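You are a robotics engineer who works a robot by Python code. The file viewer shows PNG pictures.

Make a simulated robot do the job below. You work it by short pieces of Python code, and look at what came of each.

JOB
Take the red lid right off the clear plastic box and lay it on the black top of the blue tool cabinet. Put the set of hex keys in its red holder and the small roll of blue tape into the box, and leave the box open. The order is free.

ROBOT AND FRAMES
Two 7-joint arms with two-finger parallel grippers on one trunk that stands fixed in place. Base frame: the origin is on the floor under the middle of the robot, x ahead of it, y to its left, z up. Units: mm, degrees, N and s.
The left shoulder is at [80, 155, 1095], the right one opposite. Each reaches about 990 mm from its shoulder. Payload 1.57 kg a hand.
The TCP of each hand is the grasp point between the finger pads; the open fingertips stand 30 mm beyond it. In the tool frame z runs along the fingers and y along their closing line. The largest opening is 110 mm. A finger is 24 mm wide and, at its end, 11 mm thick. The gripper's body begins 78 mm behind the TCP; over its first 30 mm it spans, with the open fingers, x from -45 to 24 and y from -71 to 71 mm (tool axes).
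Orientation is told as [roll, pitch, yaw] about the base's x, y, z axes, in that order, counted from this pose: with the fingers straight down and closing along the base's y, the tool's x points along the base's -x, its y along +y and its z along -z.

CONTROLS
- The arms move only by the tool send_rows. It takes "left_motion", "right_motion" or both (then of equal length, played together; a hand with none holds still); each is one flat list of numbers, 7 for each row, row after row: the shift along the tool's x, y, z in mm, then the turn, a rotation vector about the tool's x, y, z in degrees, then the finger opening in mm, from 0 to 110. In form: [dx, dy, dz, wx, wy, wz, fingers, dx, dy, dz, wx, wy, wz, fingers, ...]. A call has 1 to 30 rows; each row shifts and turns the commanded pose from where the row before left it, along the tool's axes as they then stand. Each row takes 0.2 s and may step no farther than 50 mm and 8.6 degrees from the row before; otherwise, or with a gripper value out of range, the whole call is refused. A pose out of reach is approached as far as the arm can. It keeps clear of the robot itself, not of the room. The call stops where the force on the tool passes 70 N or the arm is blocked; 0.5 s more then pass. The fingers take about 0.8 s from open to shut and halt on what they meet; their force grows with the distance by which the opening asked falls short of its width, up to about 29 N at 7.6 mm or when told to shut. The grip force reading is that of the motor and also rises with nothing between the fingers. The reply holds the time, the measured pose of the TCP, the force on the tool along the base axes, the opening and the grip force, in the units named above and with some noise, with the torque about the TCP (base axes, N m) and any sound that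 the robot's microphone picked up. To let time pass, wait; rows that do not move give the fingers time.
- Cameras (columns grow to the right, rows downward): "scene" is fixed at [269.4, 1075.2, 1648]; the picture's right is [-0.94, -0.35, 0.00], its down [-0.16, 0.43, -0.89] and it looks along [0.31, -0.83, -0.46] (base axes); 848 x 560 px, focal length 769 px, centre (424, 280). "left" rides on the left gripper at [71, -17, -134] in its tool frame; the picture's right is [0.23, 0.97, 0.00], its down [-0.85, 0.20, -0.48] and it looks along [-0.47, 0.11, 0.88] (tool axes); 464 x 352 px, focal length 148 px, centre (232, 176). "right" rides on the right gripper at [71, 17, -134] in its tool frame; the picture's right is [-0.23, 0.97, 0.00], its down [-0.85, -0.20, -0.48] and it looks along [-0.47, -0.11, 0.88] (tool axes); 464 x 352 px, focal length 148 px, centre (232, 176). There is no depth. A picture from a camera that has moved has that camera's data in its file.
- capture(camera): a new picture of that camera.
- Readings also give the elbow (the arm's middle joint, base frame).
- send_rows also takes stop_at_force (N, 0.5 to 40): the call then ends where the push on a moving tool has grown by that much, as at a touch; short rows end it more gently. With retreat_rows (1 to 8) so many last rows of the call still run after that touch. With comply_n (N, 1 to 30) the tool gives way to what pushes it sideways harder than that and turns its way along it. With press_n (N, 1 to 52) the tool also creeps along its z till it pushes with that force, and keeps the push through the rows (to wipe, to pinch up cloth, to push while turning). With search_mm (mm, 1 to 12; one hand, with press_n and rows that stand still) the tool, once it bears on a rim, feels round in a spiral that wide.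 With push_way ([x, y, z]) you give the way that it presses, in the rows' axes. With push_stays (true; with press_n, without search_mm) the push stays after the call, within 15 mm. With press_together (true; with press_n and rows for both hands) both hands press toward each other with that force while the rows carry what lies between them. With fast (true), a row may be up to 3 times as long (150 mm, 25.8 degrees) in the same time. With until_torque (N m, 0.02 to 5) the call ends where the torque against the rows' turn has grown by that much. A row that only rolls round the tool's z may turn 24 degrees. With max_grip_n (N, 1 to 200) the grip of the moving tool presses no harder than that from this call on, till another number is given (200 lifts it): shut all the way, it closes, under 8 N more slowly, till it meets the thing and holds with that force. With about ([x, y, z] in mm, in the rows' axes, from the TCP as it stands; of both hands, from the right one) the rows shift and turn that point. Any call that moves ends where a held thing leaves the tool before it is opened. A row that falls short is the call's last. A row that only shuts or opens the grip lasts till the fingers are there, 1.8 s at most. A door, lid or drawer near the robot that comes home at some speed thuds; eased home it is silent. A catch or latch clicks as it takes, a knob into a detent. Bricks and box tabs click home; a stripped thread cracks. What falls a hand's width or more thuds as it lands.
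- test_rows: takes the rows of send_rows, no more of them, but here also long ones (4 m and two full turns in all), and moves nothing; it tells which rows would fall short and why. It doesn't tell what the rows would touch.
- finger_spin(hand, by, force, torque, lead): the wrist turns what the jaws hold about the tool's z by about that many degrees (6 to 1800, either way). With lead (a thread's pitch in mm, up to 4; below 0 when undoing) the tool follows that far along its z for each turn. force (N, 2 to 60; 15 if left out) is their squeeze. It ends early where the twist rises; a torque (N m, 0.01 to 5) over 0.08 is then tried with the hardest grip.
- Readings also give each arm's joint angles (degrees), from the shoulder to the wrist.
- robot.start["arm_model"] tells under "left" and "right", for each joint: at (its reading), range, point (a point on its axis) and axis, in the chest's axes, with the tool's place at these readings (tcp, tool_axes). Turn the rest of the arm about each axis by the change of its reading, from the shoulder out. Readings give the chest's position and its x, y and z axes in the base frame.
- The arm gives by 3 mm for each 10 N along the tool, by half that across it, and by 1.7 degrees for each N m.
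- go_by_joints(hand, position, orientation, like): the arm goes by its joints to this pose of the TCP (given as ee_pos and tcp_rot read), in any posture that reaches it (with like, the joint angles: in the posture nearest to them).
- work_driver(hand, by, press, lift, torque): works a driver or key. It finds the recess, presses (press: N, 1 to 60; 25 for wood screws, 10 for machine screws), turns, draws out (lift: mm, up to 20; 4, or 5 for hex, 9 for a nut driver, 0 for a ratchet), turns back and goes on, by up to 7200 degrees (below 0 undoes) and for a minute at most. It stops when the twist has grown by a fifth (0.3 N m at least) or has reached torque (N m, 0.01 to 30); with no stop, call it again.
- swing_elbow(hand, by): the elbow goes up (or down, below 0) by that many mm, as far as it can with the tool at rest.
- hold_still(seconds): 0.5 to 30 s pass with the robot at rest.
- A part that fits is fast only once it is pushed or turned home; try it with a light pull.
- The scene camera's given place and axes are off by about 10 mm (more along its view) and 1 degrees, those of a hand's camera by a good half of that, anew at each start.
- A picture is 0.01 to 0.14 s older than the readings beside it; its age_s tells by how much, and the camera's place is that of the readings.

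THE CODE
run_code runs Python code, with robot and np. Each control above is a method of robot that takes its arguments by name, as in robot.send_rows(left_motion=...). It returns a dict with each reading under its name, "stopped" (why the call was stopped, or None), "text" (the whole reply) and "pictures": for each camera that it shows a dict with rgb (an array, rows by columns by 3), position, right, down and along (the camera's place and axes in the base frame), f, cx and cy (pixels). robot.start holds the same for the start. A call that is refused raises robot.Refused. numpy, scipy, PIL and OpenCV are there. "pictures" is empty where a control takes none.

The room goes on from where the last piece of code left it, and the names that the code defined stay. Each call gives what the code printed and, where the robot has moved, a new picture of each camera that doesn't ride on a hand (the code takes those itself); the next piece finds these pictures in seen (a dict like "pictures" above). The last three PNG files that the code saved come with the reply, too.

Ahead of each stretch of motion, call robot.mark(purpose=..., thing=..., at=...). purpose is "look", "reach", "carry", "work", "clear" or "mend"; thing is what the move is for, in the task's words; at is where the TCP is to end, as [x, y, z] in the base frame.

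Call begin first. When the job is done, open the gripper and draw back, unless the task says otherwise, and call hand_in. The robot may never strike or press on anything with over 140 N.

Request:
begin()

```text
The code runs in /workdir/runs/start0.
time_s: 0.0
left_ee_pos: [486.2, 166.0, 1253.0]
left_tcp_rot: [0.0, 0.1, 0.0]
left_wrist_force: [0.2, -0.5, 0.1]
left_torque: [-0.03, -0.03, 0.01]
left_width: 110.3
left_grip_force: 0.0
left_joint angles: [-6.4, 2.5, 1.1, 92.3, -9.2, 86.3, 8.2]
left_elbow: [135.0, 211.4, 1481.6]
right_ee_pos: [456.6, -235.1, 1263.1]
right_tcp_rot: [0.0, 0.0, 0.0]
right_wrist_force: [0.1, 0.8, -0.1]
right_torque: [0.02, 0.02, 0.0]
right_width: 110.1
right_grip_force: 0.1
right_joint angles: [0.2, -2.1, -1.7, 94.2, -9.2, 87.5, -1.6]
right_elbow: [102.0, -220.5, 1483.8]
chest position: [83.3, 0.1, 1095.2]
chest axes: [[1.0, -0.0002, -0.0024], [0.0002, 1.0, 0.0001], [0.0024, -0.0001, 1.0]]
at 0 s; pictures: scene
```

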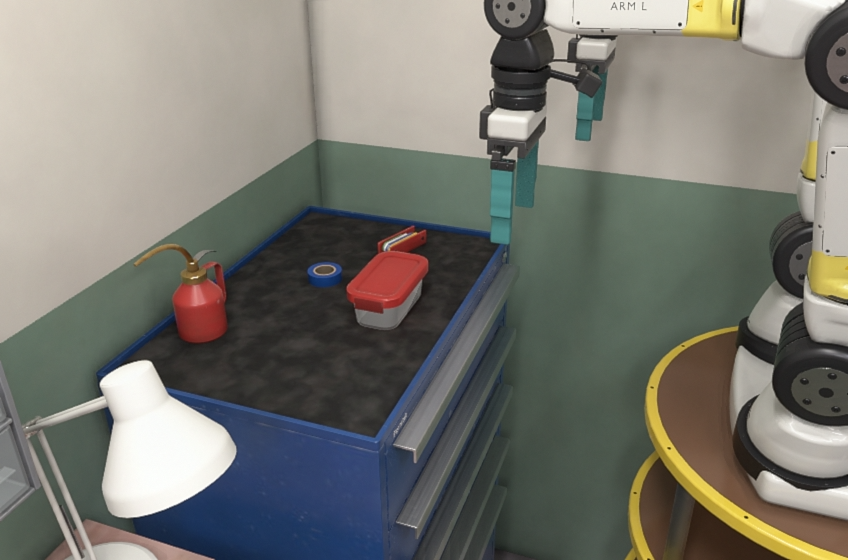

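```python
from PIL import Image
import json
print(robot.start.keys())
print(robot.start['arm_model'])
pics={}
for c in ['scene','left','right']:
    r=robot.capture(camera=c)
    p=r['pictures'][c]; pics[c]=p
    print(c,{k:v for k,v in p.items() if k!='rgb'})
def save(p,name,box=None,s=3):
    im=Image.fromarray(p['rgb'])
    if box: im=im.crop(box)
    im=im.resize((int(im.width*s),int(im.height*s)),Image.LANCZOS); im.save(name)
save(pics['scene'],'s.png',(280,200,480,350),6)
save(pics['left'],'l.png');save(pics['right'],'r.png')
```

```text
dict_keys(['stopped', 'text', 'time_s', 'left_ee_pos', 'left_tcp_rot', 'left_wrist_force', 'left_torque', 'left_width', 'left_grip_force', 'left_joint angles', 'left_elbow', 'right_ee_pos', 'right_tcp_rot', 'right_wrist_force', 'right_torque', 'right_width', 'right_grip_force', 'right_joint angles', 'right_elbow', 'chest position', 'chest axes', 'pictures', 'arm_model'])
{'left': {'at': [-6.44, 2.49, 1.11, 92.35, -9.17, 86.34, 8.22], 'range': [[-129.0, 129.0], [-84.0, 118.0], [-147.0, 147.0], [2.0, 147.0], [-164.0, 164.0], [-115.0, 115.0], [-172.0, 172.0]], 'point': [[-2.2, 131.2, -147.8], [-2.6, 155.1, 0.3], [2.2, 173.3, 116.4], [51.6, 210.4, 386.7], [164.7, 200.3, 418.0], [398.3, 166.5, 403.8], [398.6, 166.5, 333.8]], 'axis': [[-0.0023, 0.1594, 0.9872], [0.1125, 0.981, -0.1581], [-0.0409, -0.1545, -0.9871], [0.1318, 0.9785, -0.1586], [-0.9879, 0.1428, 0.06], [0.143, 0.9897, 0.0004], [-0.0038, 0.0001, 1.0]], 'slides': [False, False, False, False, False, False, False], 'tcp': [399.3, 166.5, 160.8], 'tool_axes': [[-1.0, 0.0001, -0.0038], [0.0001, 1.0, -0.0001], [0.0038, -0.0001, -1.0]]}, 'right': {'at': [0.19, -2.13, -1.75, 94.23, -9.23, 87.54, -1.55], 'range': [[-129.0, 129.0], [-84.0, 118.0], [-147.0, 147.0], [2.0, 147.0], [-164.0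, 164.0], [-115.0, 115.0], [-172.0, 172.0]], 'point': [[-2.2, -131.0, -147.8], [-2.6, -154.9, 0.3], [-7.2, -173.6, 116.4], [20.4, -218.7, 388.5], [132.9, -228.0, 422.2], [369.1, -234.5, 412.9], [369.4, -234.5, 342.9]], 'axis': [[0.0023, 0.1592, -0.9872], [0.0029, 0.9872, 0.1592], [-0.0395, -0.159, 0.9865], [0.0333, 0.9865, 0.1603], [0.9988, -0.0274, -0.0392], [0.0274, 0.9996, 0.0], [0.0037, -0.0001, -1.0]], 'slides': [False, False, False, False, False, False, False], 'tcp': [370.0, -234.5, 169.9], 'tool_axes': [[-1.0, 0.0003, -0.0037], [0.0003, 1.0, -0.0001], [0.0037, -0.0001, -1.0]]}}
scene {'position': array([ 269.4, 1075.2, 1648. ]), 'right': array([-0.938 , -0.3467,  0.    ]), 'down': array([-0.159 ,  0.4301, -0.8887]), 'along': array([ 0.3081, -0.8336, -0.4585]), 'f': 769.3, 'cx': 424.0, 'cy': 280.0, 'age_s': 0.026}
left {'position': array([ 413.3,  149.6, 1387.7]), 'right': array([-2.266e-01,  9.740e-01,  6.000e-04]), 'down': array([0.8555, 0.1988, 0.4781]), 'along': array([ 0.4655,  0.1089, -0.8783]), 'f': 148.0, 'cx': 232.0, 'cy': 176.0, 'age_s': 0.033}
right {'position': array([ 384.9, -218.4, 1397.4]), 'right': array([0.2286, 0.9735, 0.0023]), 'down': array([ 0.8546, -0.2018,  0.4785]), 'along': array([ 0.4663, -0.1075, -0.8781]), 'f': 148.0, 'cx': 232.0, 'cy': 176.0, 'age_s': 0.056}
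at 0 s; pictures: s.png, l.png, r.png
```

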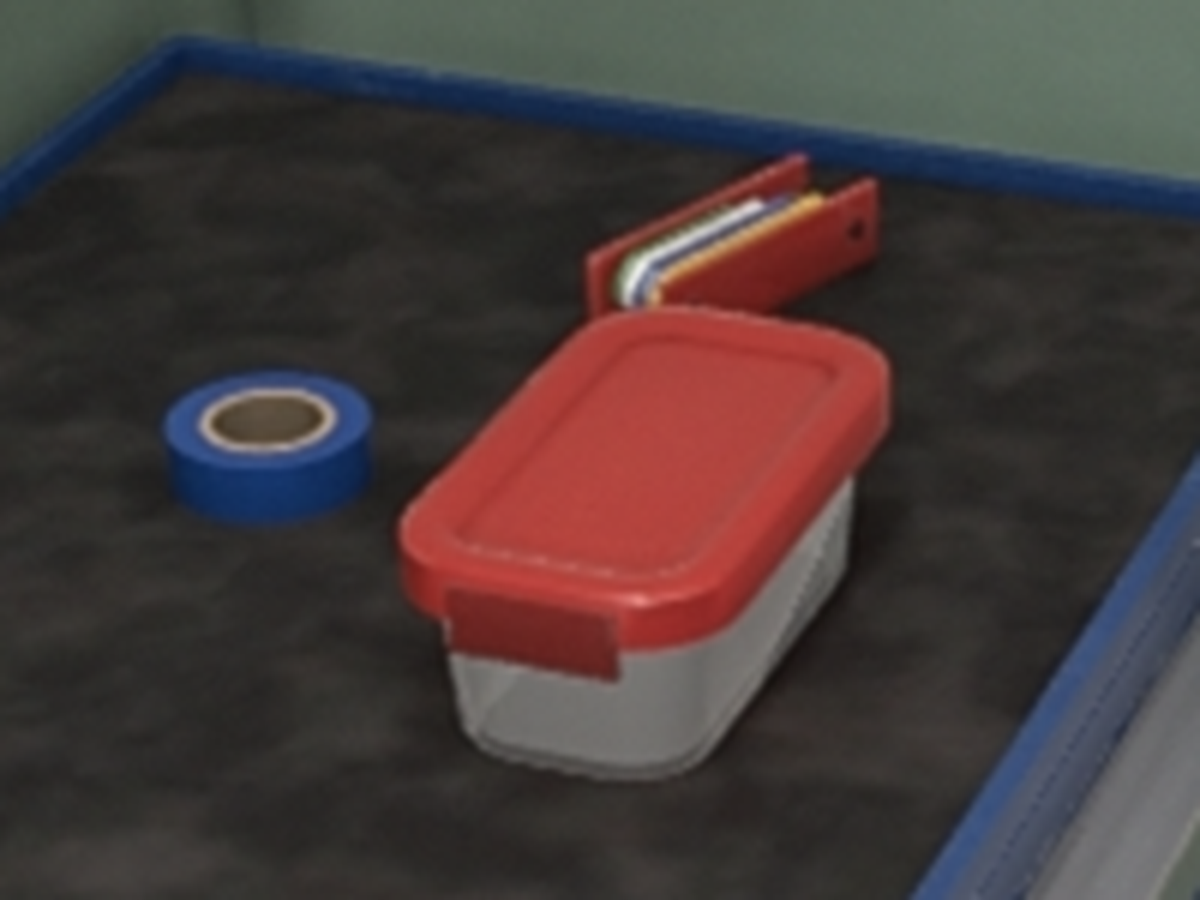

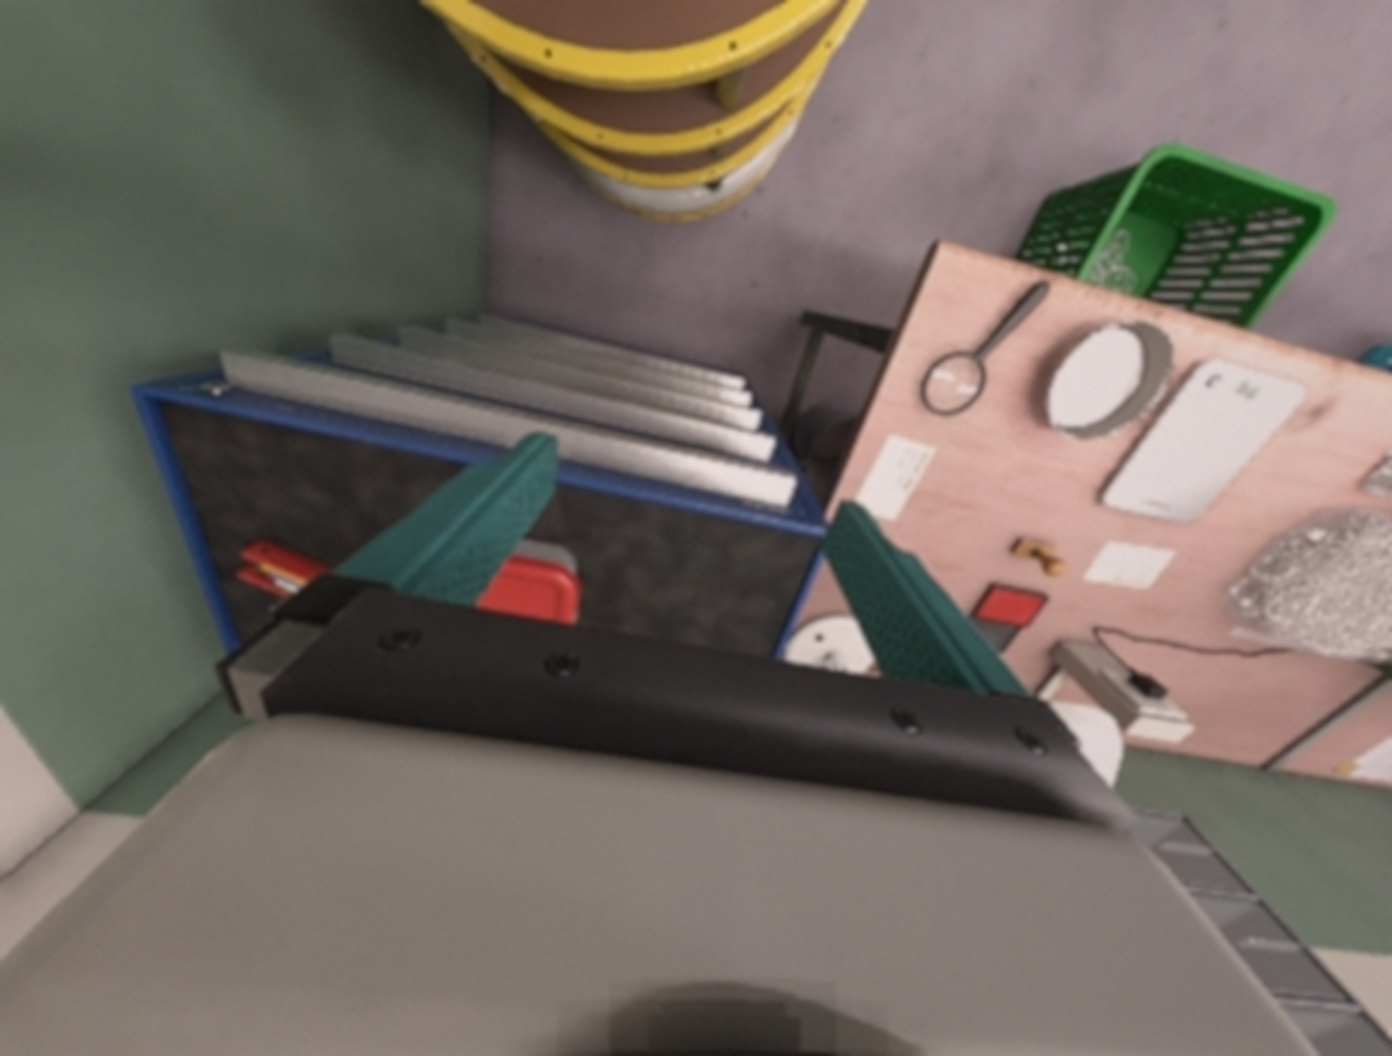

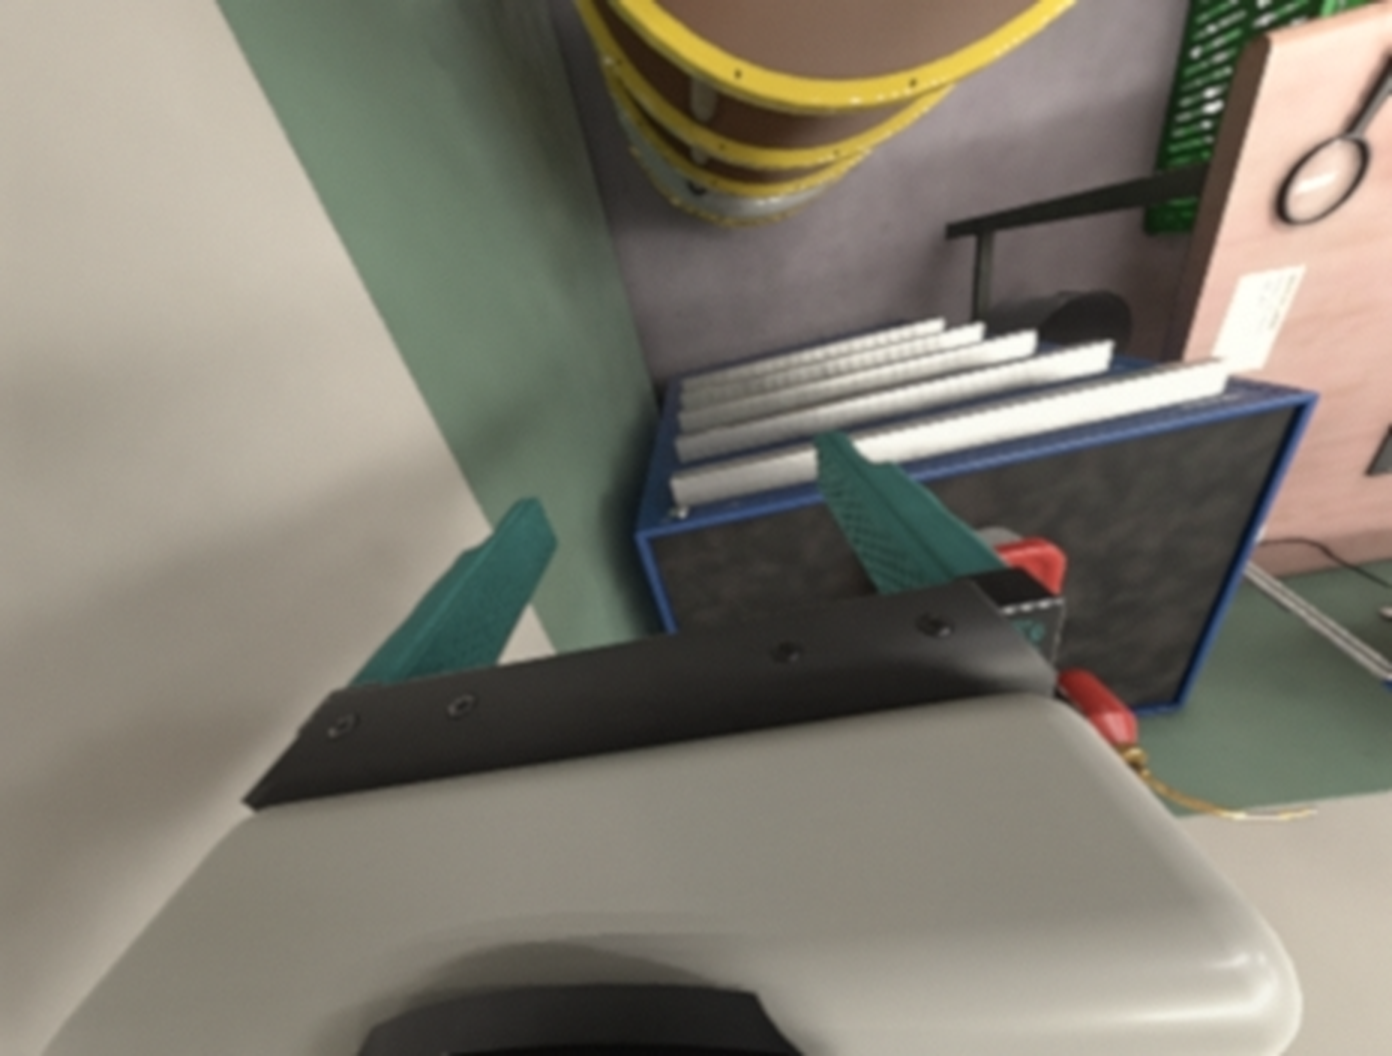

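```python
def ray(p,u,v):
    d=np.array(p['along'])+np.array(p['right'])*(u-p['cx'])/p['f']+np.array(p['down'])*(v-p['cy'])/p['f']
    return np.array(p['position'],float),d/np.linalg.norm(d)
def tri(obs):
    A=np.zeros((3,3));b=np.zeros(3);rs=[]
    for p,u,v in obs:
        o,d=ray(p,u,v);M=np.eye(3)-np.outer(d,d);A+=M;b+=M@o;rs.append((o,M))
    X=np.linalg.solve(A,b)
    return X.round(1),[round(float(np.linalg.norm(M@(X-o))),1) for o,M in rs]
def onz(p,u,v,z):
    o,d=ray(p,u,v);return (o+d*(z-o[2])/d[2]).round(1)
def proj(p,X):
    d=np.array(X,float)-p['position'];z=d@p['along']
    return np.array([p['cx']+p['f']*(d@p['right'])/z,p['cy']+p['f']*(d@p['down'])/z])
S,L,R=pics['scene'],pics['left'],pics['right']
print(tri([(S,379,440),(L,826/3,528/3),(R,1316/3,395/3)]))
print(tri([(S,505,235),(L,135/3,387/3),(R,638/3,533/3)]))
print(tri([(S,98,374),(R,1183/3,712/3)]))
# average multiple frames
def avg(c,n=8):
    ps=[robot.capture(camera=c)['pictures'][c] for i in range(n)]
    p=dict(ps[-1]);p['rgb']=np.mean([q['rgb'].astype(float) for q in ps],0).round().astype(np.uint8);return p
S=avg('scene');L=avg('left');R=avg('right')
save(S,'s.png',(340,240,440,340),11)
save(L,'l.png',(60,160,210,220),9)
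save(R,'r.png',(300,160,400,260),9)
```

```text
(array([604.7, 328.8, 979. ]), [7.2, 6.9, 4.9])
(array([ 601.4, -322.8,  996.4]), [18.7, 14.9, 11.8])
(array([1066.6,  334.3,  977.2]), [9.2, 9.2])
at 0 s; pictures: s.png, l.png, r.png
```

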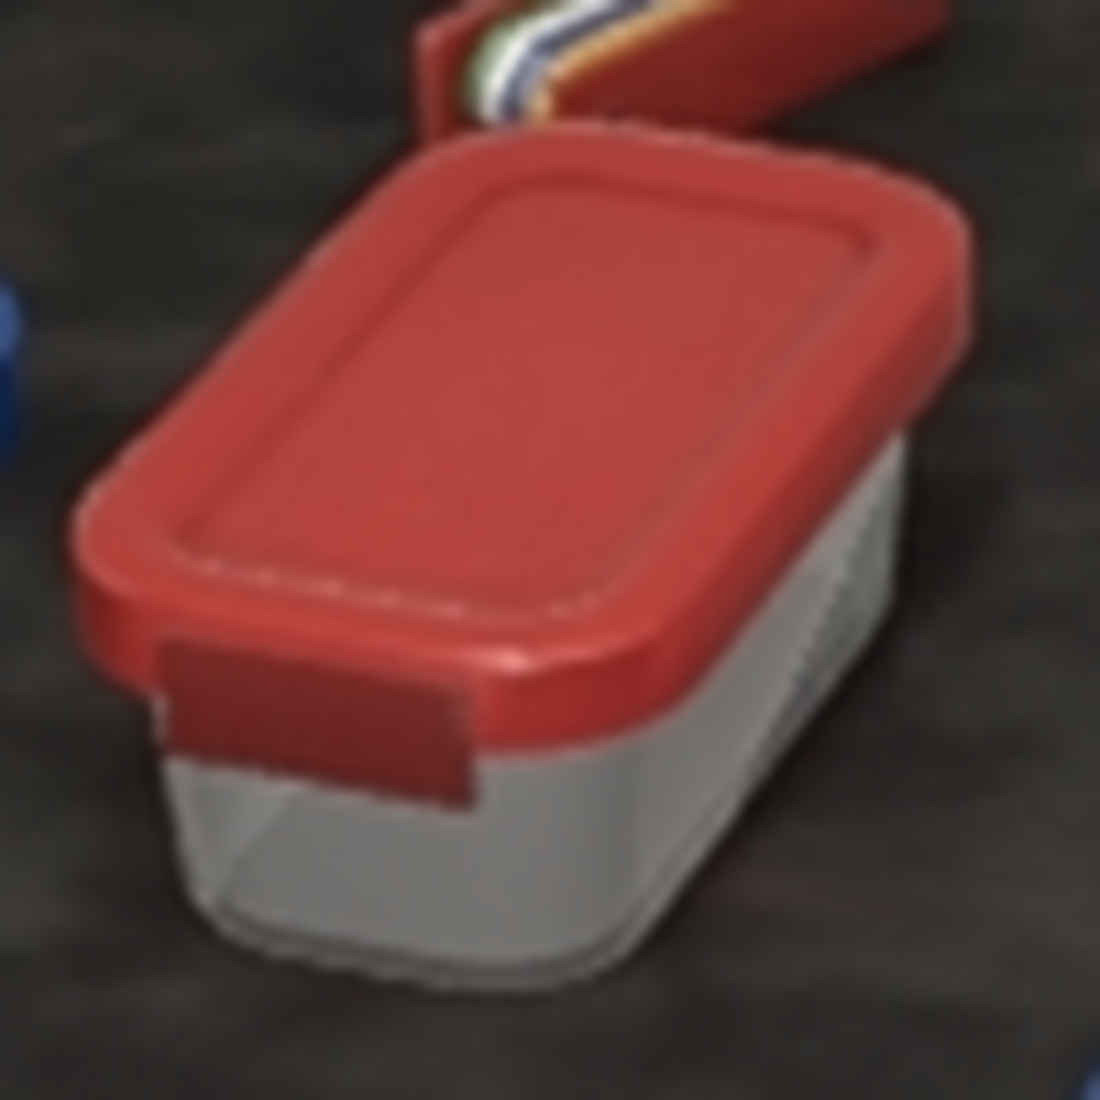

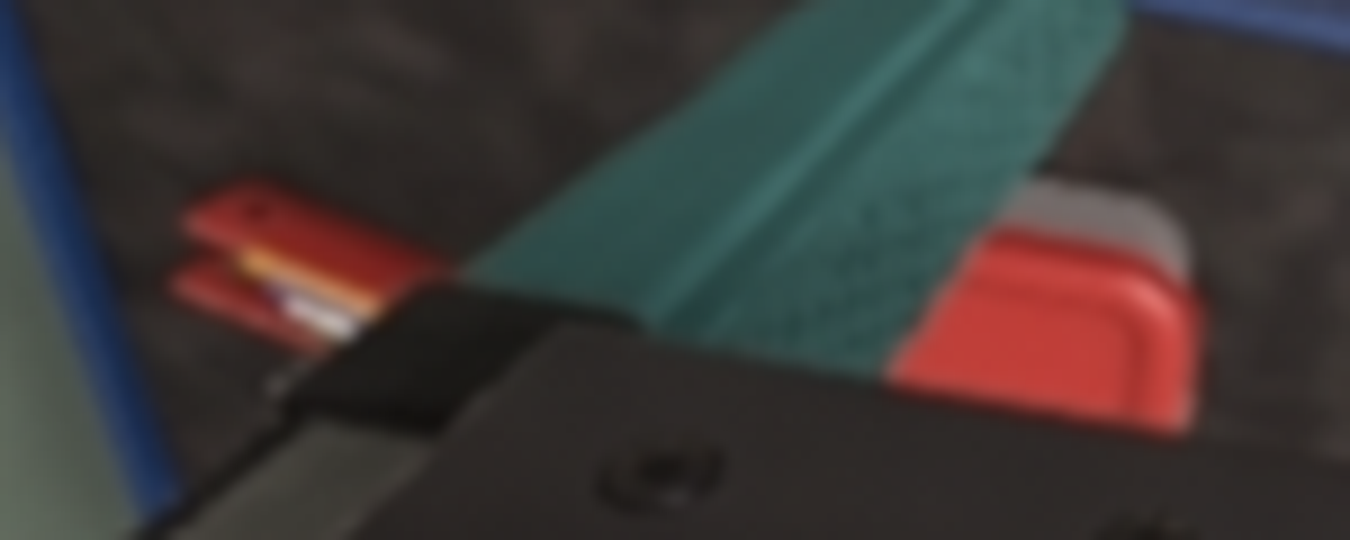

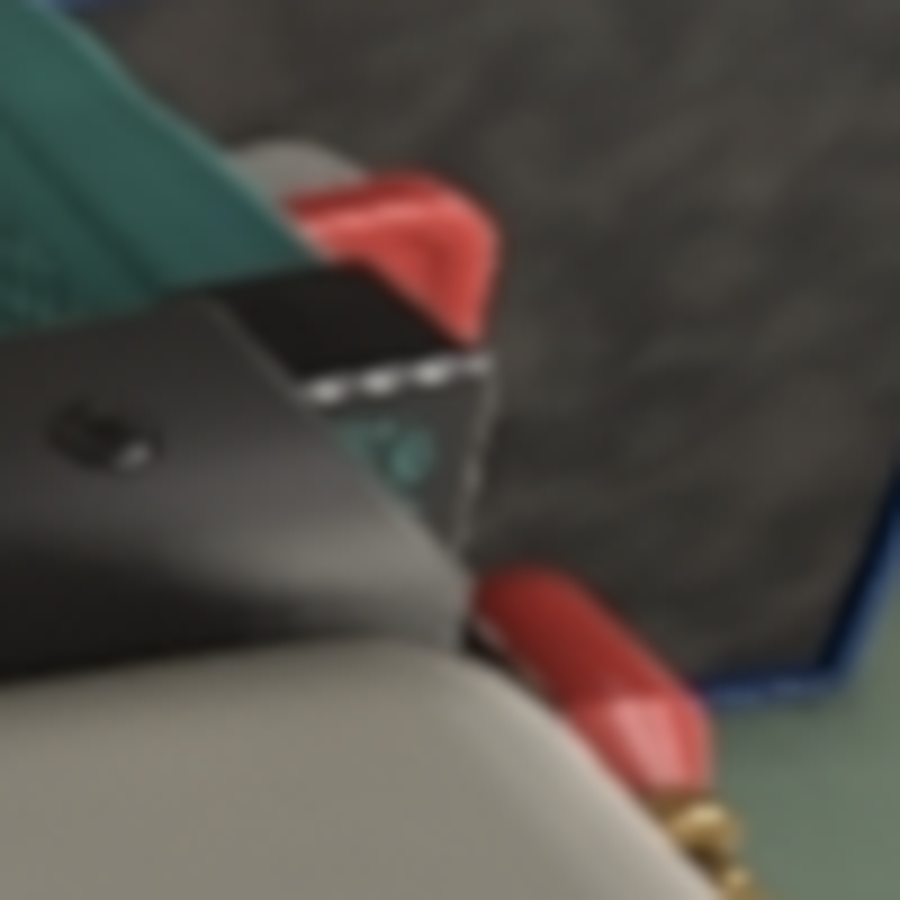

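```python
def c(u,v,box=(340,240),s=11): return (box[0]+u/s-0.5,box[1]+v/s-0.5)
z0=972
print('box bottom',[onz(S,*c(*q),z0) for q in [(215,930),(480,990),(620,965),(895,610)]])
for z in (1020,1030,1040):
    print(z,'lid top',[onz(S,*c(*q),z) for q in [(75,535),(160,635),(480,680),(650,650),(970,240),(900,170),(560,122),(420,160)]])
    print('flap',[onz(S,*c(*q),z) for q in [(160,645),(475,685)]])
def c6(u,v): return c(u,v,(280,200),6)
print('tape',[onz(S,*c6(*q),z0+19) for q in [(268,420),(165,425),(373,420)]], onz(S,*c6(270,525),z0))
print('hex',[onz(S,*c6(*q),z0+30) for q in [(588,258),(803,155),(876,180),(660,295)]],onz(S,*c6(876,262),z0))
print(tri([(S,*c6(876,180)),(L,60+185/9,160+220/9)]),tri([(S,*c6(803,155)),(L,60+172/9,160+288/9)]),tri([(S,*c6(857,230)),(L,60+255/9,160+210/9)]))
print(tri([(S,*c(510,660)),(L,60+1170/9,160+305/9),(R,300+480/9,160+230/9)]))
for z in (975,985):
  print([onz(S,*q,z) for q in [(379,440),(505,235),(309,209),(98,374)]])
print('oil',onz(S,202,330,z0))
save(S,'s.png',(80,150,540,460),2.6)
```

```text
box bottom [array([771.3,  40.5, 972. ]), array([725.2,  42.9, 972. ]), array([707.7,  28.4, 972. ]), array([708.2, -95.3, 972. ])]
1020 lid top [array([ 807.8,    9.5, 1020. ]), array([ 781.1,   35. , 1020. ]), array([ 728.9,   31.1, 1020. ]), array([ 708. ,   13.1, 1020. ]), array([ 711.3, -140.4, 1020. ]), array([ 732.2, -162.2, 1020. ]), array([ 794.8, -159.9, 1020. ]), array([ 811.6, -137.1, 1020. ])]
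flap [array([ 779.8,   37.9, 1020. ]), array([ 729. ,   32.8, 1020. ])]
1030 lid top [array([ 799.2,   26.4, 1030. ]), array([ 773. ,   51.5, 1030. ]), array([ 721.6,   47.7, 1030. ]), array([ 701.,   30., 1030.]), array([ 704.3, -121. , 1030. ]), array([ 724.8, -142.5, 1030. ]), array([ 786.4, -140.2, 1030. ]), array([ 802.9, -117.8, 1030. ])]
flap [array([ 771.6,   54.4, 1030. ]), array([ 721.7,   49.4, 1030. ])]
1040 lid top [array([ 790.6,   43.4, 1040. ]), array([ 764.8,   68.1, 1040. ]), array([ 714.3,   64.3, 1040. ]), array([ 694.1,   46.9, 1040. ]), array([ 697.3, -101.7, 1040. ]), array([ 717.4, -122.8, 1040. ]), array([ 778. , -120.5, 1040. ]), array([ 794.3,  -98.5, 1040. ])]
flap [array([ 763.5,   70.9, 1040. ]), array([ 714.4,   66. , 1040. ])]
tape [array([905.2, -94.2, 991. ]), array([934.4, -79.6, 991. ]), array([ 873.8, -105.8,  991. ])] [889.5 -61.9 972. ]
hex [array([ 849.1, -221.9, 1002. ]), array([ 812.5, -329. , 1002. ]), array([ 780.7, -317.2, 1002. ]), array([ 815., -203., 1002.])] [ 779.5 -314.1  972. ]
(array([ 736. , -219.4, 1038.4]), [12.5, 12.5]) (array([ 767.1, -232.9, 1036.5]), [12.7, 12.7]) (array([ 739.2, -210.7, 1024. ]), [12.5, 12.5])
(array([ 694.6,   79.2, 1038.3]), [16.6, 12.4, 8.5])
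[array([614.5, 318. , 975. ]), array([ 631.4, -406.9,  975. ]), array([1097.1, -393.3,  975. ]), array([1083.7,  322.6,  975. ])]
[array([609.4, 329.2, 985. ]), array([ 626. , -384.9,  985. ]), array([1084.8, -371.4,  985. ]), array([1071.6,  333.8,  985. ])]
oil [1013.7  151.3  972. ]
at 0 s; pictures: s.png
```

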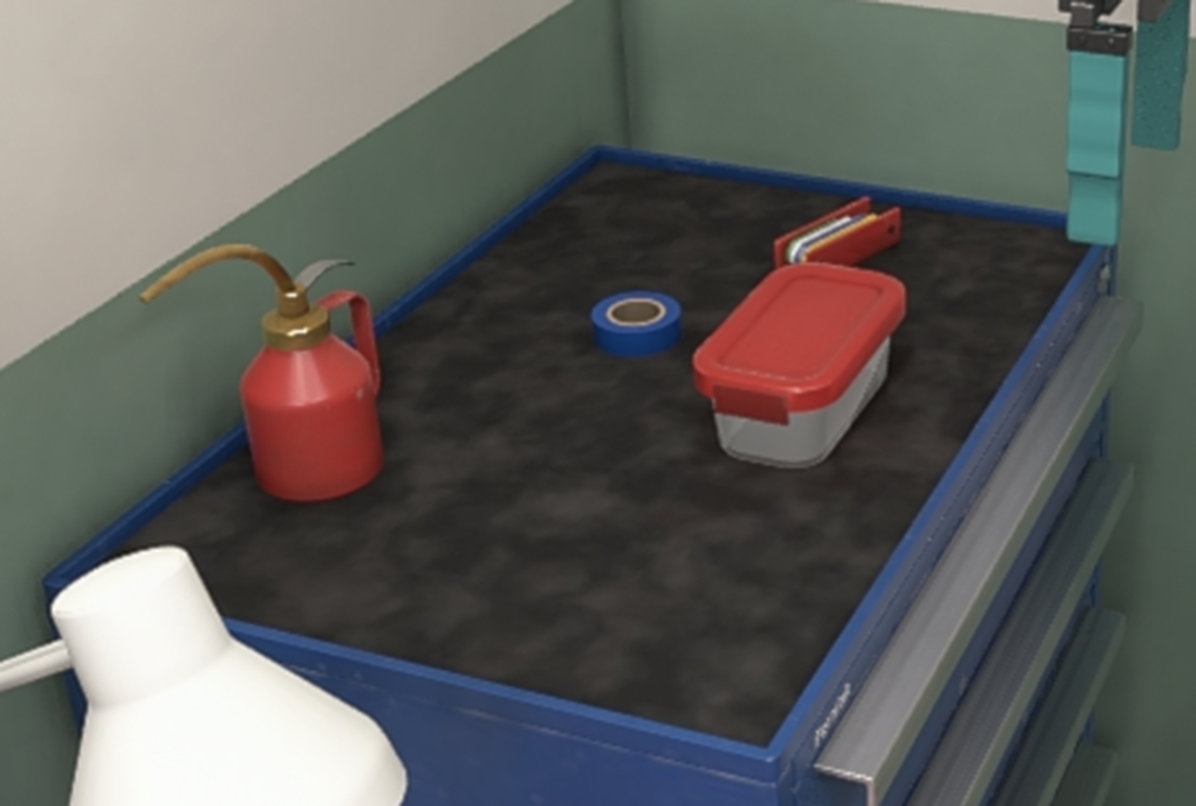

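```python
from PIL import ImageDraw
def overlay(p,pts,name,box,s):
    im=Image.fromarray(p['rgb']).crop(box);im=im.resize((int(im.width*s),int(im.height*s)),Image.LANCZOS)
    d=ImageDraw.Draw(im)
    for X in pts:
        u,v=proj(p,X);u=(u+0.5-box[0])*s;v=(v+.5-box[1])*s
        d.ellipse((u-3,v-3,u+3,v+3),fill='yellow')
    im.save(name)
pts=[]
for T in ([486.2,166,1253],[456.6,-235.1,1263.1]):
    for sx in (-12,12):
        for sy in (-66,-55,55,66):
            pts.append(np.array(T)+[sx,sy,-30])
overlay(S,pts,'s.png',(470,90,630,260),7)
ptsL=[np.array([486.2,166,1253])+[sx,sy,-30] for sx in (-12,12) for sy in (-66,-55,55,66)]
overlay(L,ptsL,'l.png',(130,120,350,240),6)
ptsR=[np.array([456.6,-235.1,1263.1])+[sx,sy,-30] for sx in (-12,12) for sy in (-66,-55,55,66)]
overlay(R,ptsR,'r.png',(130,120,350,240),6)
```

```text
at 0 s; pictures: s.png, l.png, r.png
```

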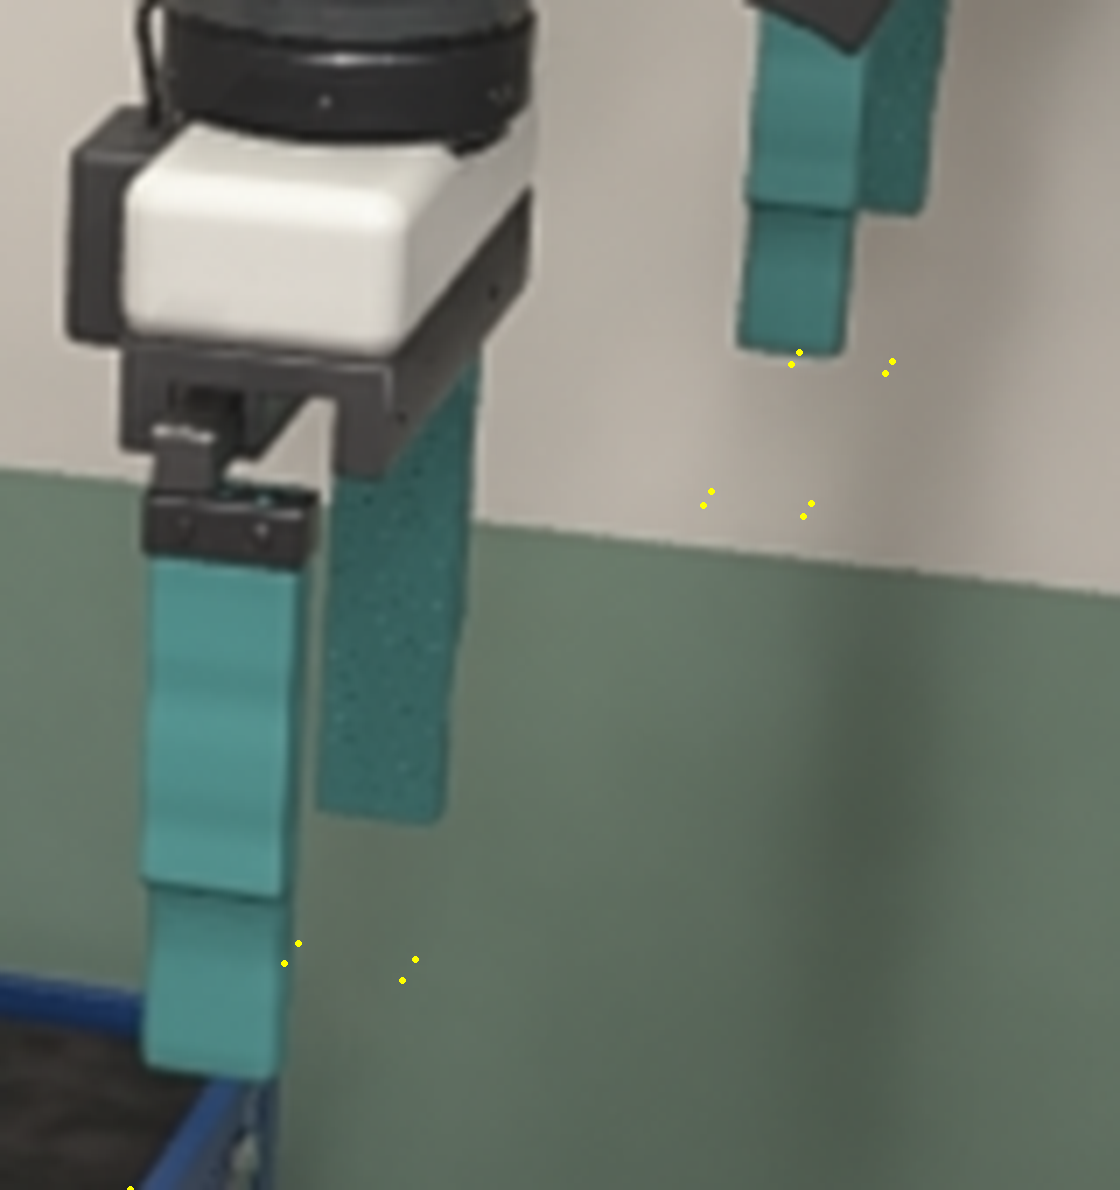

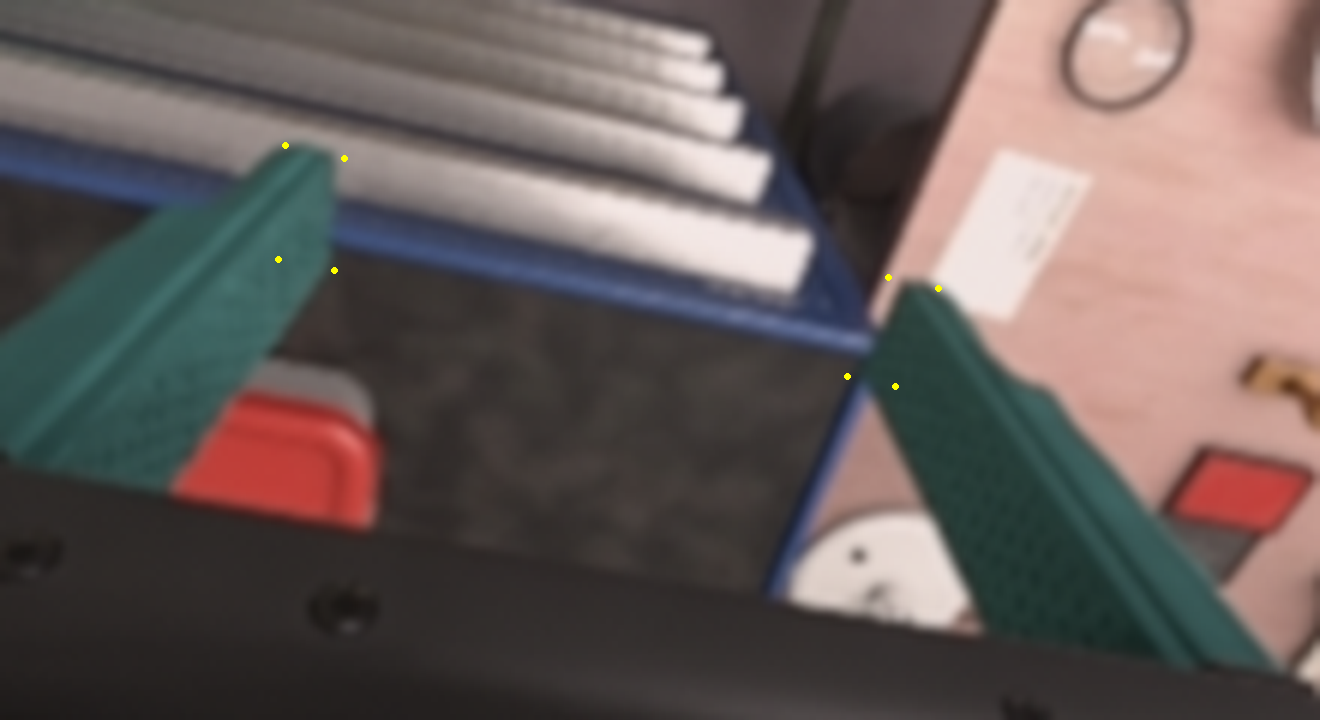

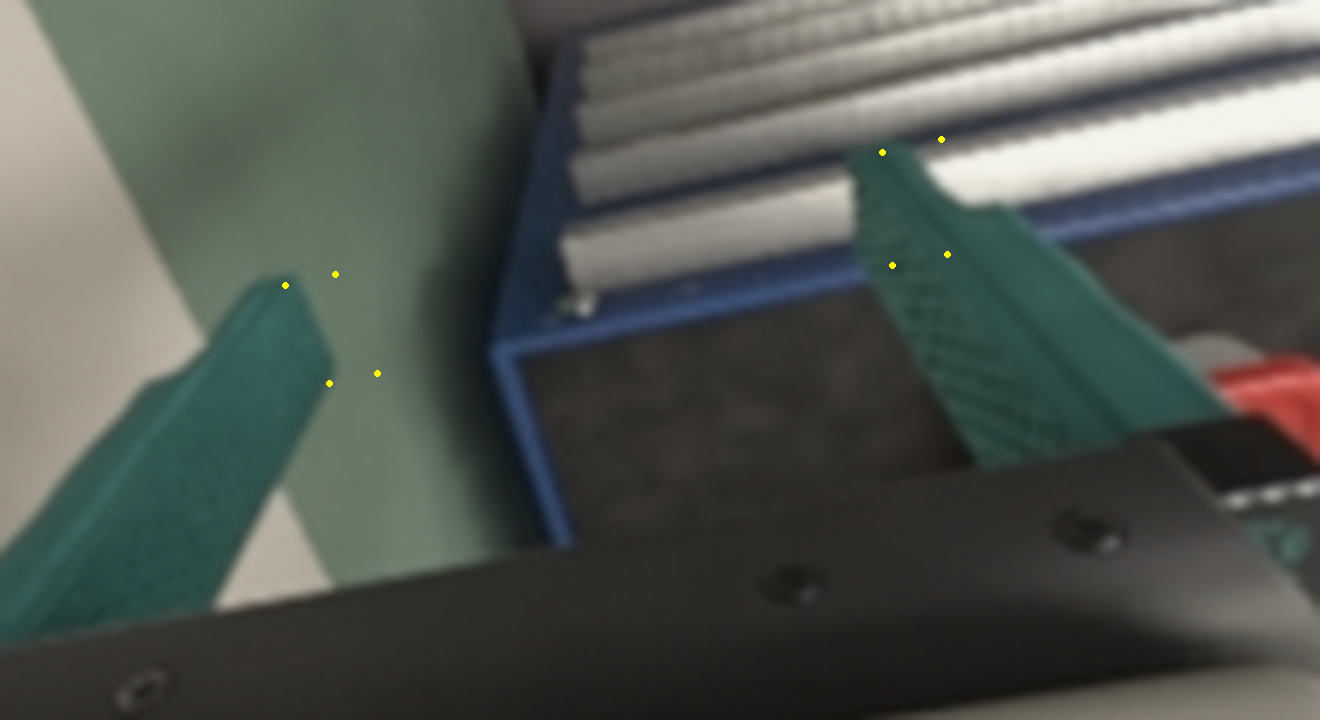

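```python
def grid(p,name,box,s,step=10,gamma=1.0):
    a=(255*(p['rgb']/255.)**gamma).astype(np.uint8)
    im=Image.fromarray(a).crop(box);im=im.resize((int(im.width*s),int(im.height*s)),Image.BICUBIC)
    d=ImageDraw.Draw(im)
    for u in range((box[0]//step+1)*step,box[2],step):
        x=(u+.5-box[0])*s;d.line((x,0,x,8),fill='yellow');d.text((x-8,10),str(u),fill='yellow')
        for v in range((box[1]//step+1)*step,box[3],step):
            y=(v+.5-box[1])*s;d.point((x,y),fill='cyan');d.point((x+1,y),fill='cyan')
    for v in range((box[1]//step+1)*step,box[3],step):
        y=(v+.5-box[1])*s;d.line((0,y,8,y),fill='yellow');d.text((10,y-5),str(v),fill='yellow')
    im.save(name)
grid(S,'s.png',(340,210,540,560),4,20,0.8)
grid(L,'l.png',(30,90,300,230),5,20,0.8)
grid(R,'r.png',(200,90,450,250),5,20,0.8)
```

```text
at 0 s; pictures: s.png, l.png, r.png
```

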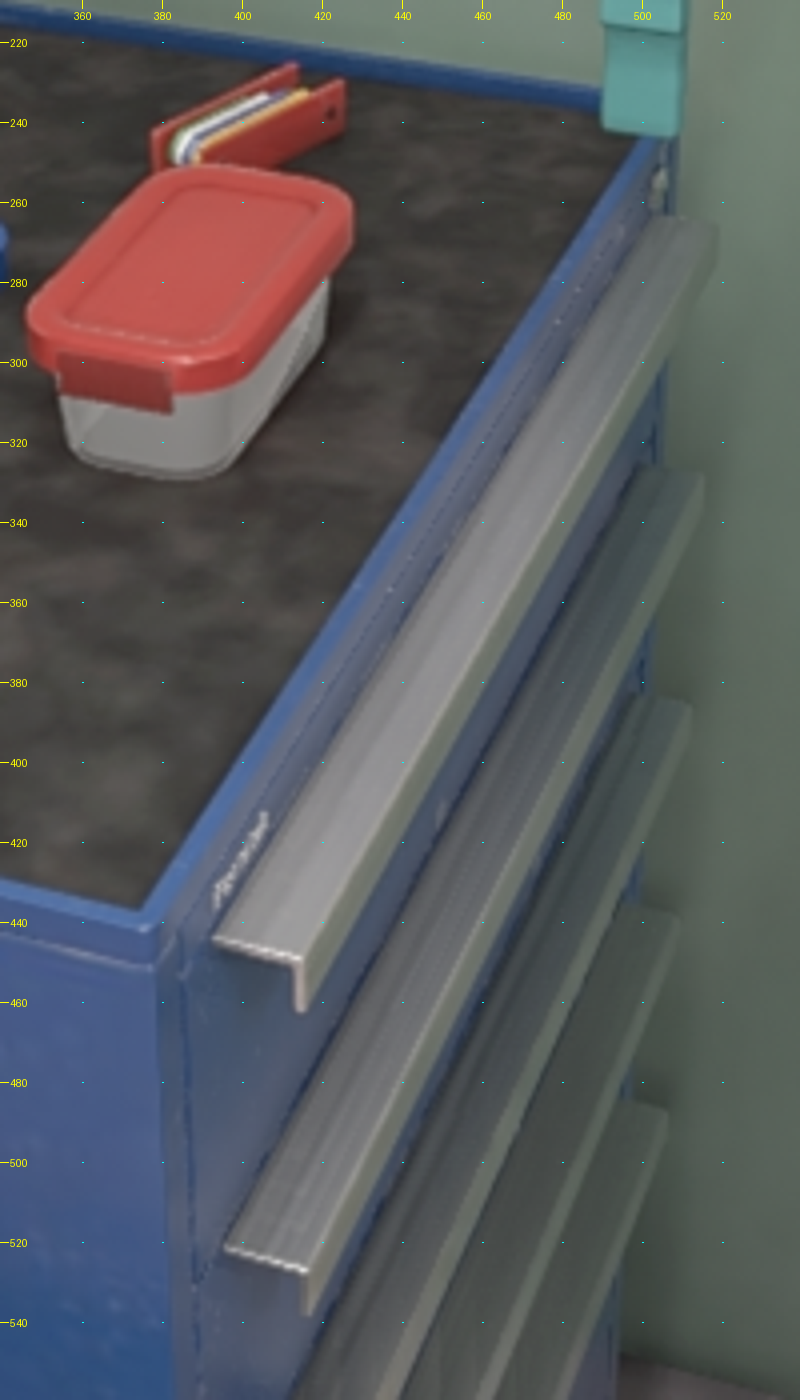

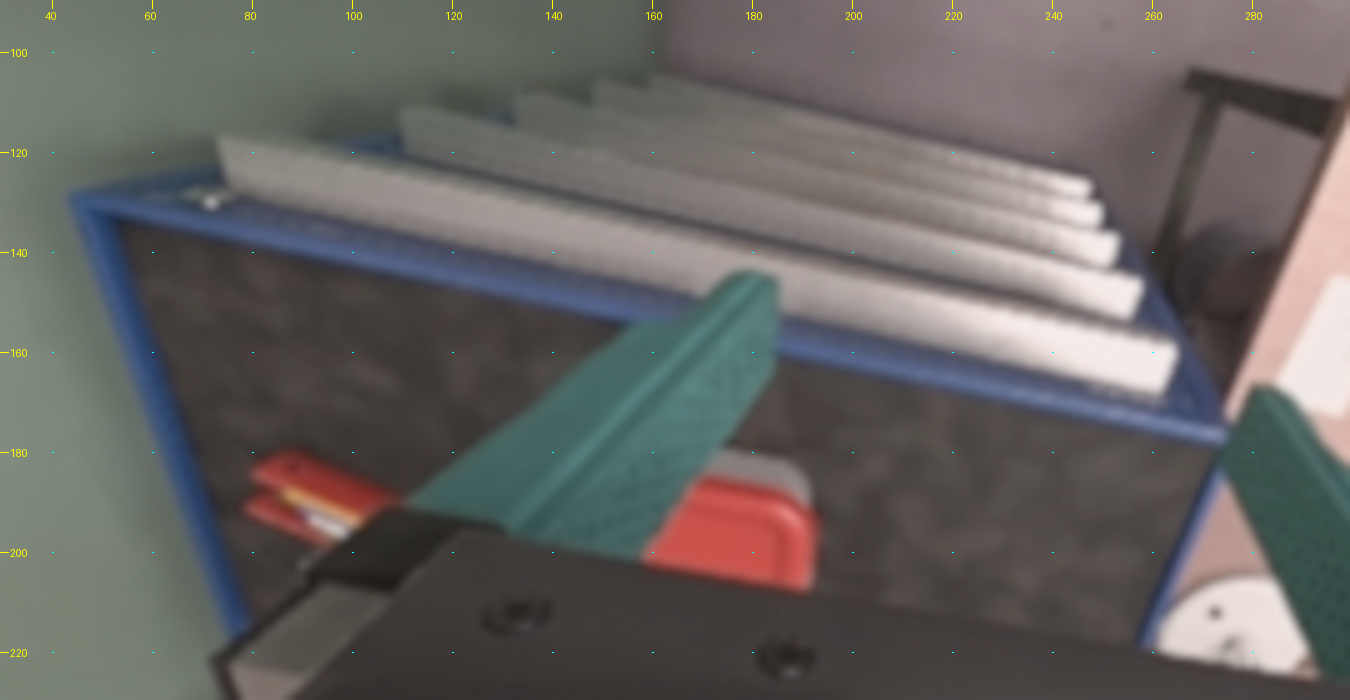

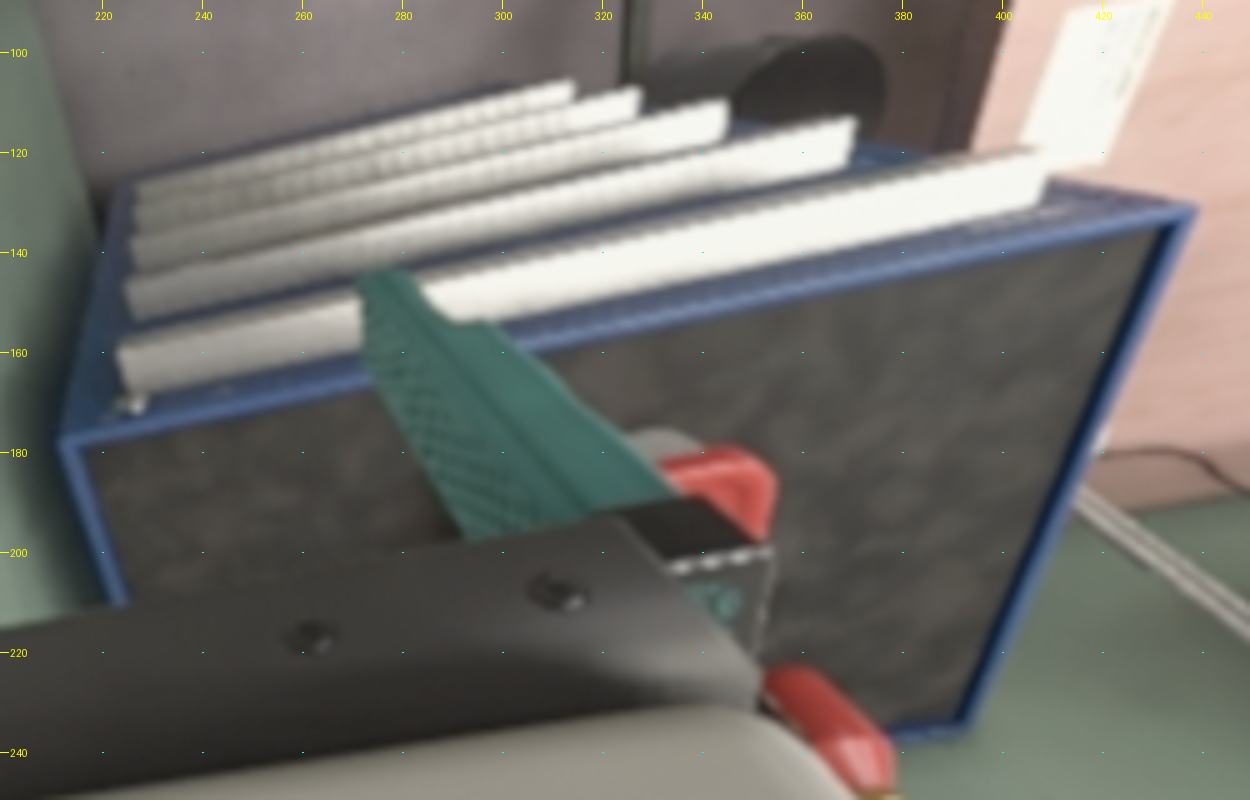

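```python
from scipy.spatial.transform import Rotation as Rot
from scipy.optimize import least_squares
def corr(p,x):
    M=np.stack([p['right'],p['down'],p['along']],1)
    U,_,Vt=np.linalg.svd(M);M=U@Vt
    M2=M@Rot.from_rotvec(np.radians(x[3:6])).as_matrix()
    q=dict(p);q['position']=np.array(p['position'])+M@x[:3];q['right'],q['down'],q['along']=M2.T;return q
views={'S':('scene',S),'L':('left',L),'R':('right',R)}
TL=np.array([486.2,166,1253]);TR=np.array([456.6,-235.1,1263.1])
def s7(u,v):return (470+u/7-.5,90+v/7-.5)
def h6(u,v):return (130+u/6-.5,120+v/6-.5)
known=[('S',TL+[12,-55,-30],s7(318,810)),('S',TL+[-12,-55,-30],s7(442,826)),('S',TL+[12,63,-30],s7(143,1065)),('S',TL+[-12,63,-30],s7(275,1082)),
('S',TR+[12,63,-30],s7(737,348)),('S',TR+[-12,63,-30],s7(842,358)),('S',TR+[-12,-55,-30],s7(922,216)),
('L',TL+[-12,-55,-30],h6(336,153)),('L',TL+[12,-55,-30],h6(330,258)),('L',TL+[-12,55,-30],h6(903,280)),('L',TL+[12,55,-30],h6(861,374)),
('R',TR+[-12,-55,-30],h6(296,272)),('R',TR+[12,-55,-30],h6(336,370)),('R',TR+[-12,55,-30],h6(848,148)),('R',TR+[12,55,-30],h6(857,257))]
feat={'c_fl':{'S':(377.5,441.5),'L':(276,176),'R':(439,131)},
'c_fr':{'L':(43.5,128.5),'R':(211,177)},
'c_bl':{'S':(97,374),'R':(393.5,237)},
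'h1l':{'S':(415,449),'L':(265,159),'R':(409,120.5)},
'h1l2':{'S':(393,444),'L':(262.5,168.5),'R':(408,129.5)},
'h2l':{'S':(416.5,526.5),'L':(258.3,146),'R':(370.6,113.5)},
'h1r':{'S':(518.5,266),'L':(73,117.5),'R':(223,159.5)},
'h2r':{'S':(515,328),'L':(109.5,111.5),'R':(224.5,146.5)},
'h3r':{'S':(512,385.5),'L':(132.5,109),'R':(225.5,137.5)},
'key':{'S':(504.3,254),'L':(71.7,130),'R':(227,170.5)},
'hexpin':{'S':(422.3,237.8),'L':(88,183)},
'hexc1':{'S':(425.5,229.5),'L':(80,184)},
'hexc2':{'S':(413.5,225.3),'L':(78.5,191.3)},
}
def bundle(views,known,feat,extra=None):
    names=list(feat);cams=['scene','left','right']
    X0=np.array([tri([(views[v][1],*uv) for v,uv in feat[n].items()])[0] for n in names])
    def unpack(x):
        cx={c:x[6*i:6*i+6] for i,c in enumerate(cams)}
        return cx,{n:x[18+3*i:21+3*i] for i,n in enumerate(names)}
    def res(x):
        cx,P=unpack(x);V={k:corr(p,cx[c]) for k,(c,p) in views.items()}
        r=[cx['scene']/[10,10,15,1,1,1],cx['left']/[4,4,4,.6,.6,.6],cx['right']/[4,4,4,.6,.6,.6]]
        for v,X,uv in known:r.append((proj(V[v],X)-uv)/1.0)
        for n in names:
            for v,uv in feat[n].items():r.append((proj(V[v],P[n])-uv)/0.7)
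        if extra:r.append(extra(P,V))
        return np.concatenate(r)
    o=least_squares(res,np.r_[np.zeros(18),X0.ravel()],loss='soft_l1')
    cx,P=unpack(o.x);V={k:corr(p,cx[c]) for k,(c,p) in views.items()}
    for c in cams:print(c,cx[c].round(2))
    for n in names:print(n,P[n].round(1),{v:(proj(V[v],P[n])-uv).round(1).tolist() for v,uv in feat[n].items()})
    print([(v,(proj(V[v],X)-uv).round(1).tolist()) for v,X,uv in known])
    return cx,P,V
ex=lambda P,V:np.array([P['c_fl'][2]-P['c_fr'][2],P['c_fl'][2]-P['c_bl'][2],P['h1l'][2]-P['h1r'][2],P['h2l'][2]-P['h2r'][2],P['h1l'][0]-P['h2l'][0],P['h1r'][0]-P['h3r'][0],P['h1r'][1]-P['h3r'][1]])/1.0
cx,P,V=bundle(views,known,feat,ex)
```

```text
scene [-0.29  2.26  7.51 -1.4  -0.26  0.24]
left [-1.38 -0.49  5.71 -0.26  0.13  0.15]
right [ 7.48 -0.83  2.32 -0.52  0.04 -0.26]
c_fl [611.1 346.1 961.4] {'S': [0.1, -0.1], 'L': [0.9, 0.7], 'R': [-0.3, -0.2]}
c_fr [ 611.1 -335.2  961.4] {'L': [0.1, -0.2], 'R': [-0.0, 0.3]}
c_bl [1071.9  350.4  961.5] {'S': [-0.1, -0.1], 'R': [-0.1, -0.7]}
h1l [576.2 298.6 919.4] {'S': [0.2, 0.1], 'L': [-0.9, 0.1], 'R': [0.3, -0.5]}
h1l2 [607.9 302.6 922.4] {'S': [0.0, 0.1], 'L': [-0.1, -0.5], 'R': [0.2, 0.8]}
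h2l [575.6 300.8 772.2] {'S': [-0.4, 0.1], 'L': [-0.4, -0.2], 'R': [-0.1, 0.3]}
h1r [ 576.4 -287.7  919.4] {'S': [0.3, -0.2], 'L': [0.3, -0.3], 'R': [-0.3, 0.6]}
h2r [ 575.7 -287.3  772.1] {'S': [0.4, -0.3], 'L': [0.3, 0.4], 'R': [0.1, 0.1]}
h3r [ 576.2 -287.8  621.3] {'S': [-0.2, -0.1], 'L': [0.3, -0.4], 'R': [0.2, 0.2]}
key [ 605.7 -278.   945.4] {'S': [-0.2, 0.2], 'L': [-0.3, -0.1], 'R': [0.2, -0.2]}
hexpin [ 771.6 -253.7  965.7] {'S': [0.1, 0.2], 'L': [-0.1, 0.3]}
hexc1 [ 769.2 -266.   979.3] {'S': [0.1, 0.1], 'L': [-0.1, 0.2]}
hexc2 [ 800.2 -277.9  979.1] {'S': [0.0, 0.0], 'L': [-0.0, 0.0]}
[('S', [-0.6, 0.6]), ('S', [-1.2, 0.6]), ('S', [0.6, -0.7]), ('S', [0.4, -0.3]), ('S', [0.2, -0.2]), ('S', [-0.3, -0.1]), ('S', [-0.3, 0.1]), ('L', [0.5, -0.3]), ('L', [-0.1, 1.6]), ('L', [-0.2, -1.1]), ('L', [-0.4, 0.2]), ('R', [-0.3, -0.7]), ('R', [0.5, -0.3]), ('R', [-0.2, -0.2]), ('R', [0.3, 0.8])]
at 0 s; pictures: none, as the robot has not moved
```

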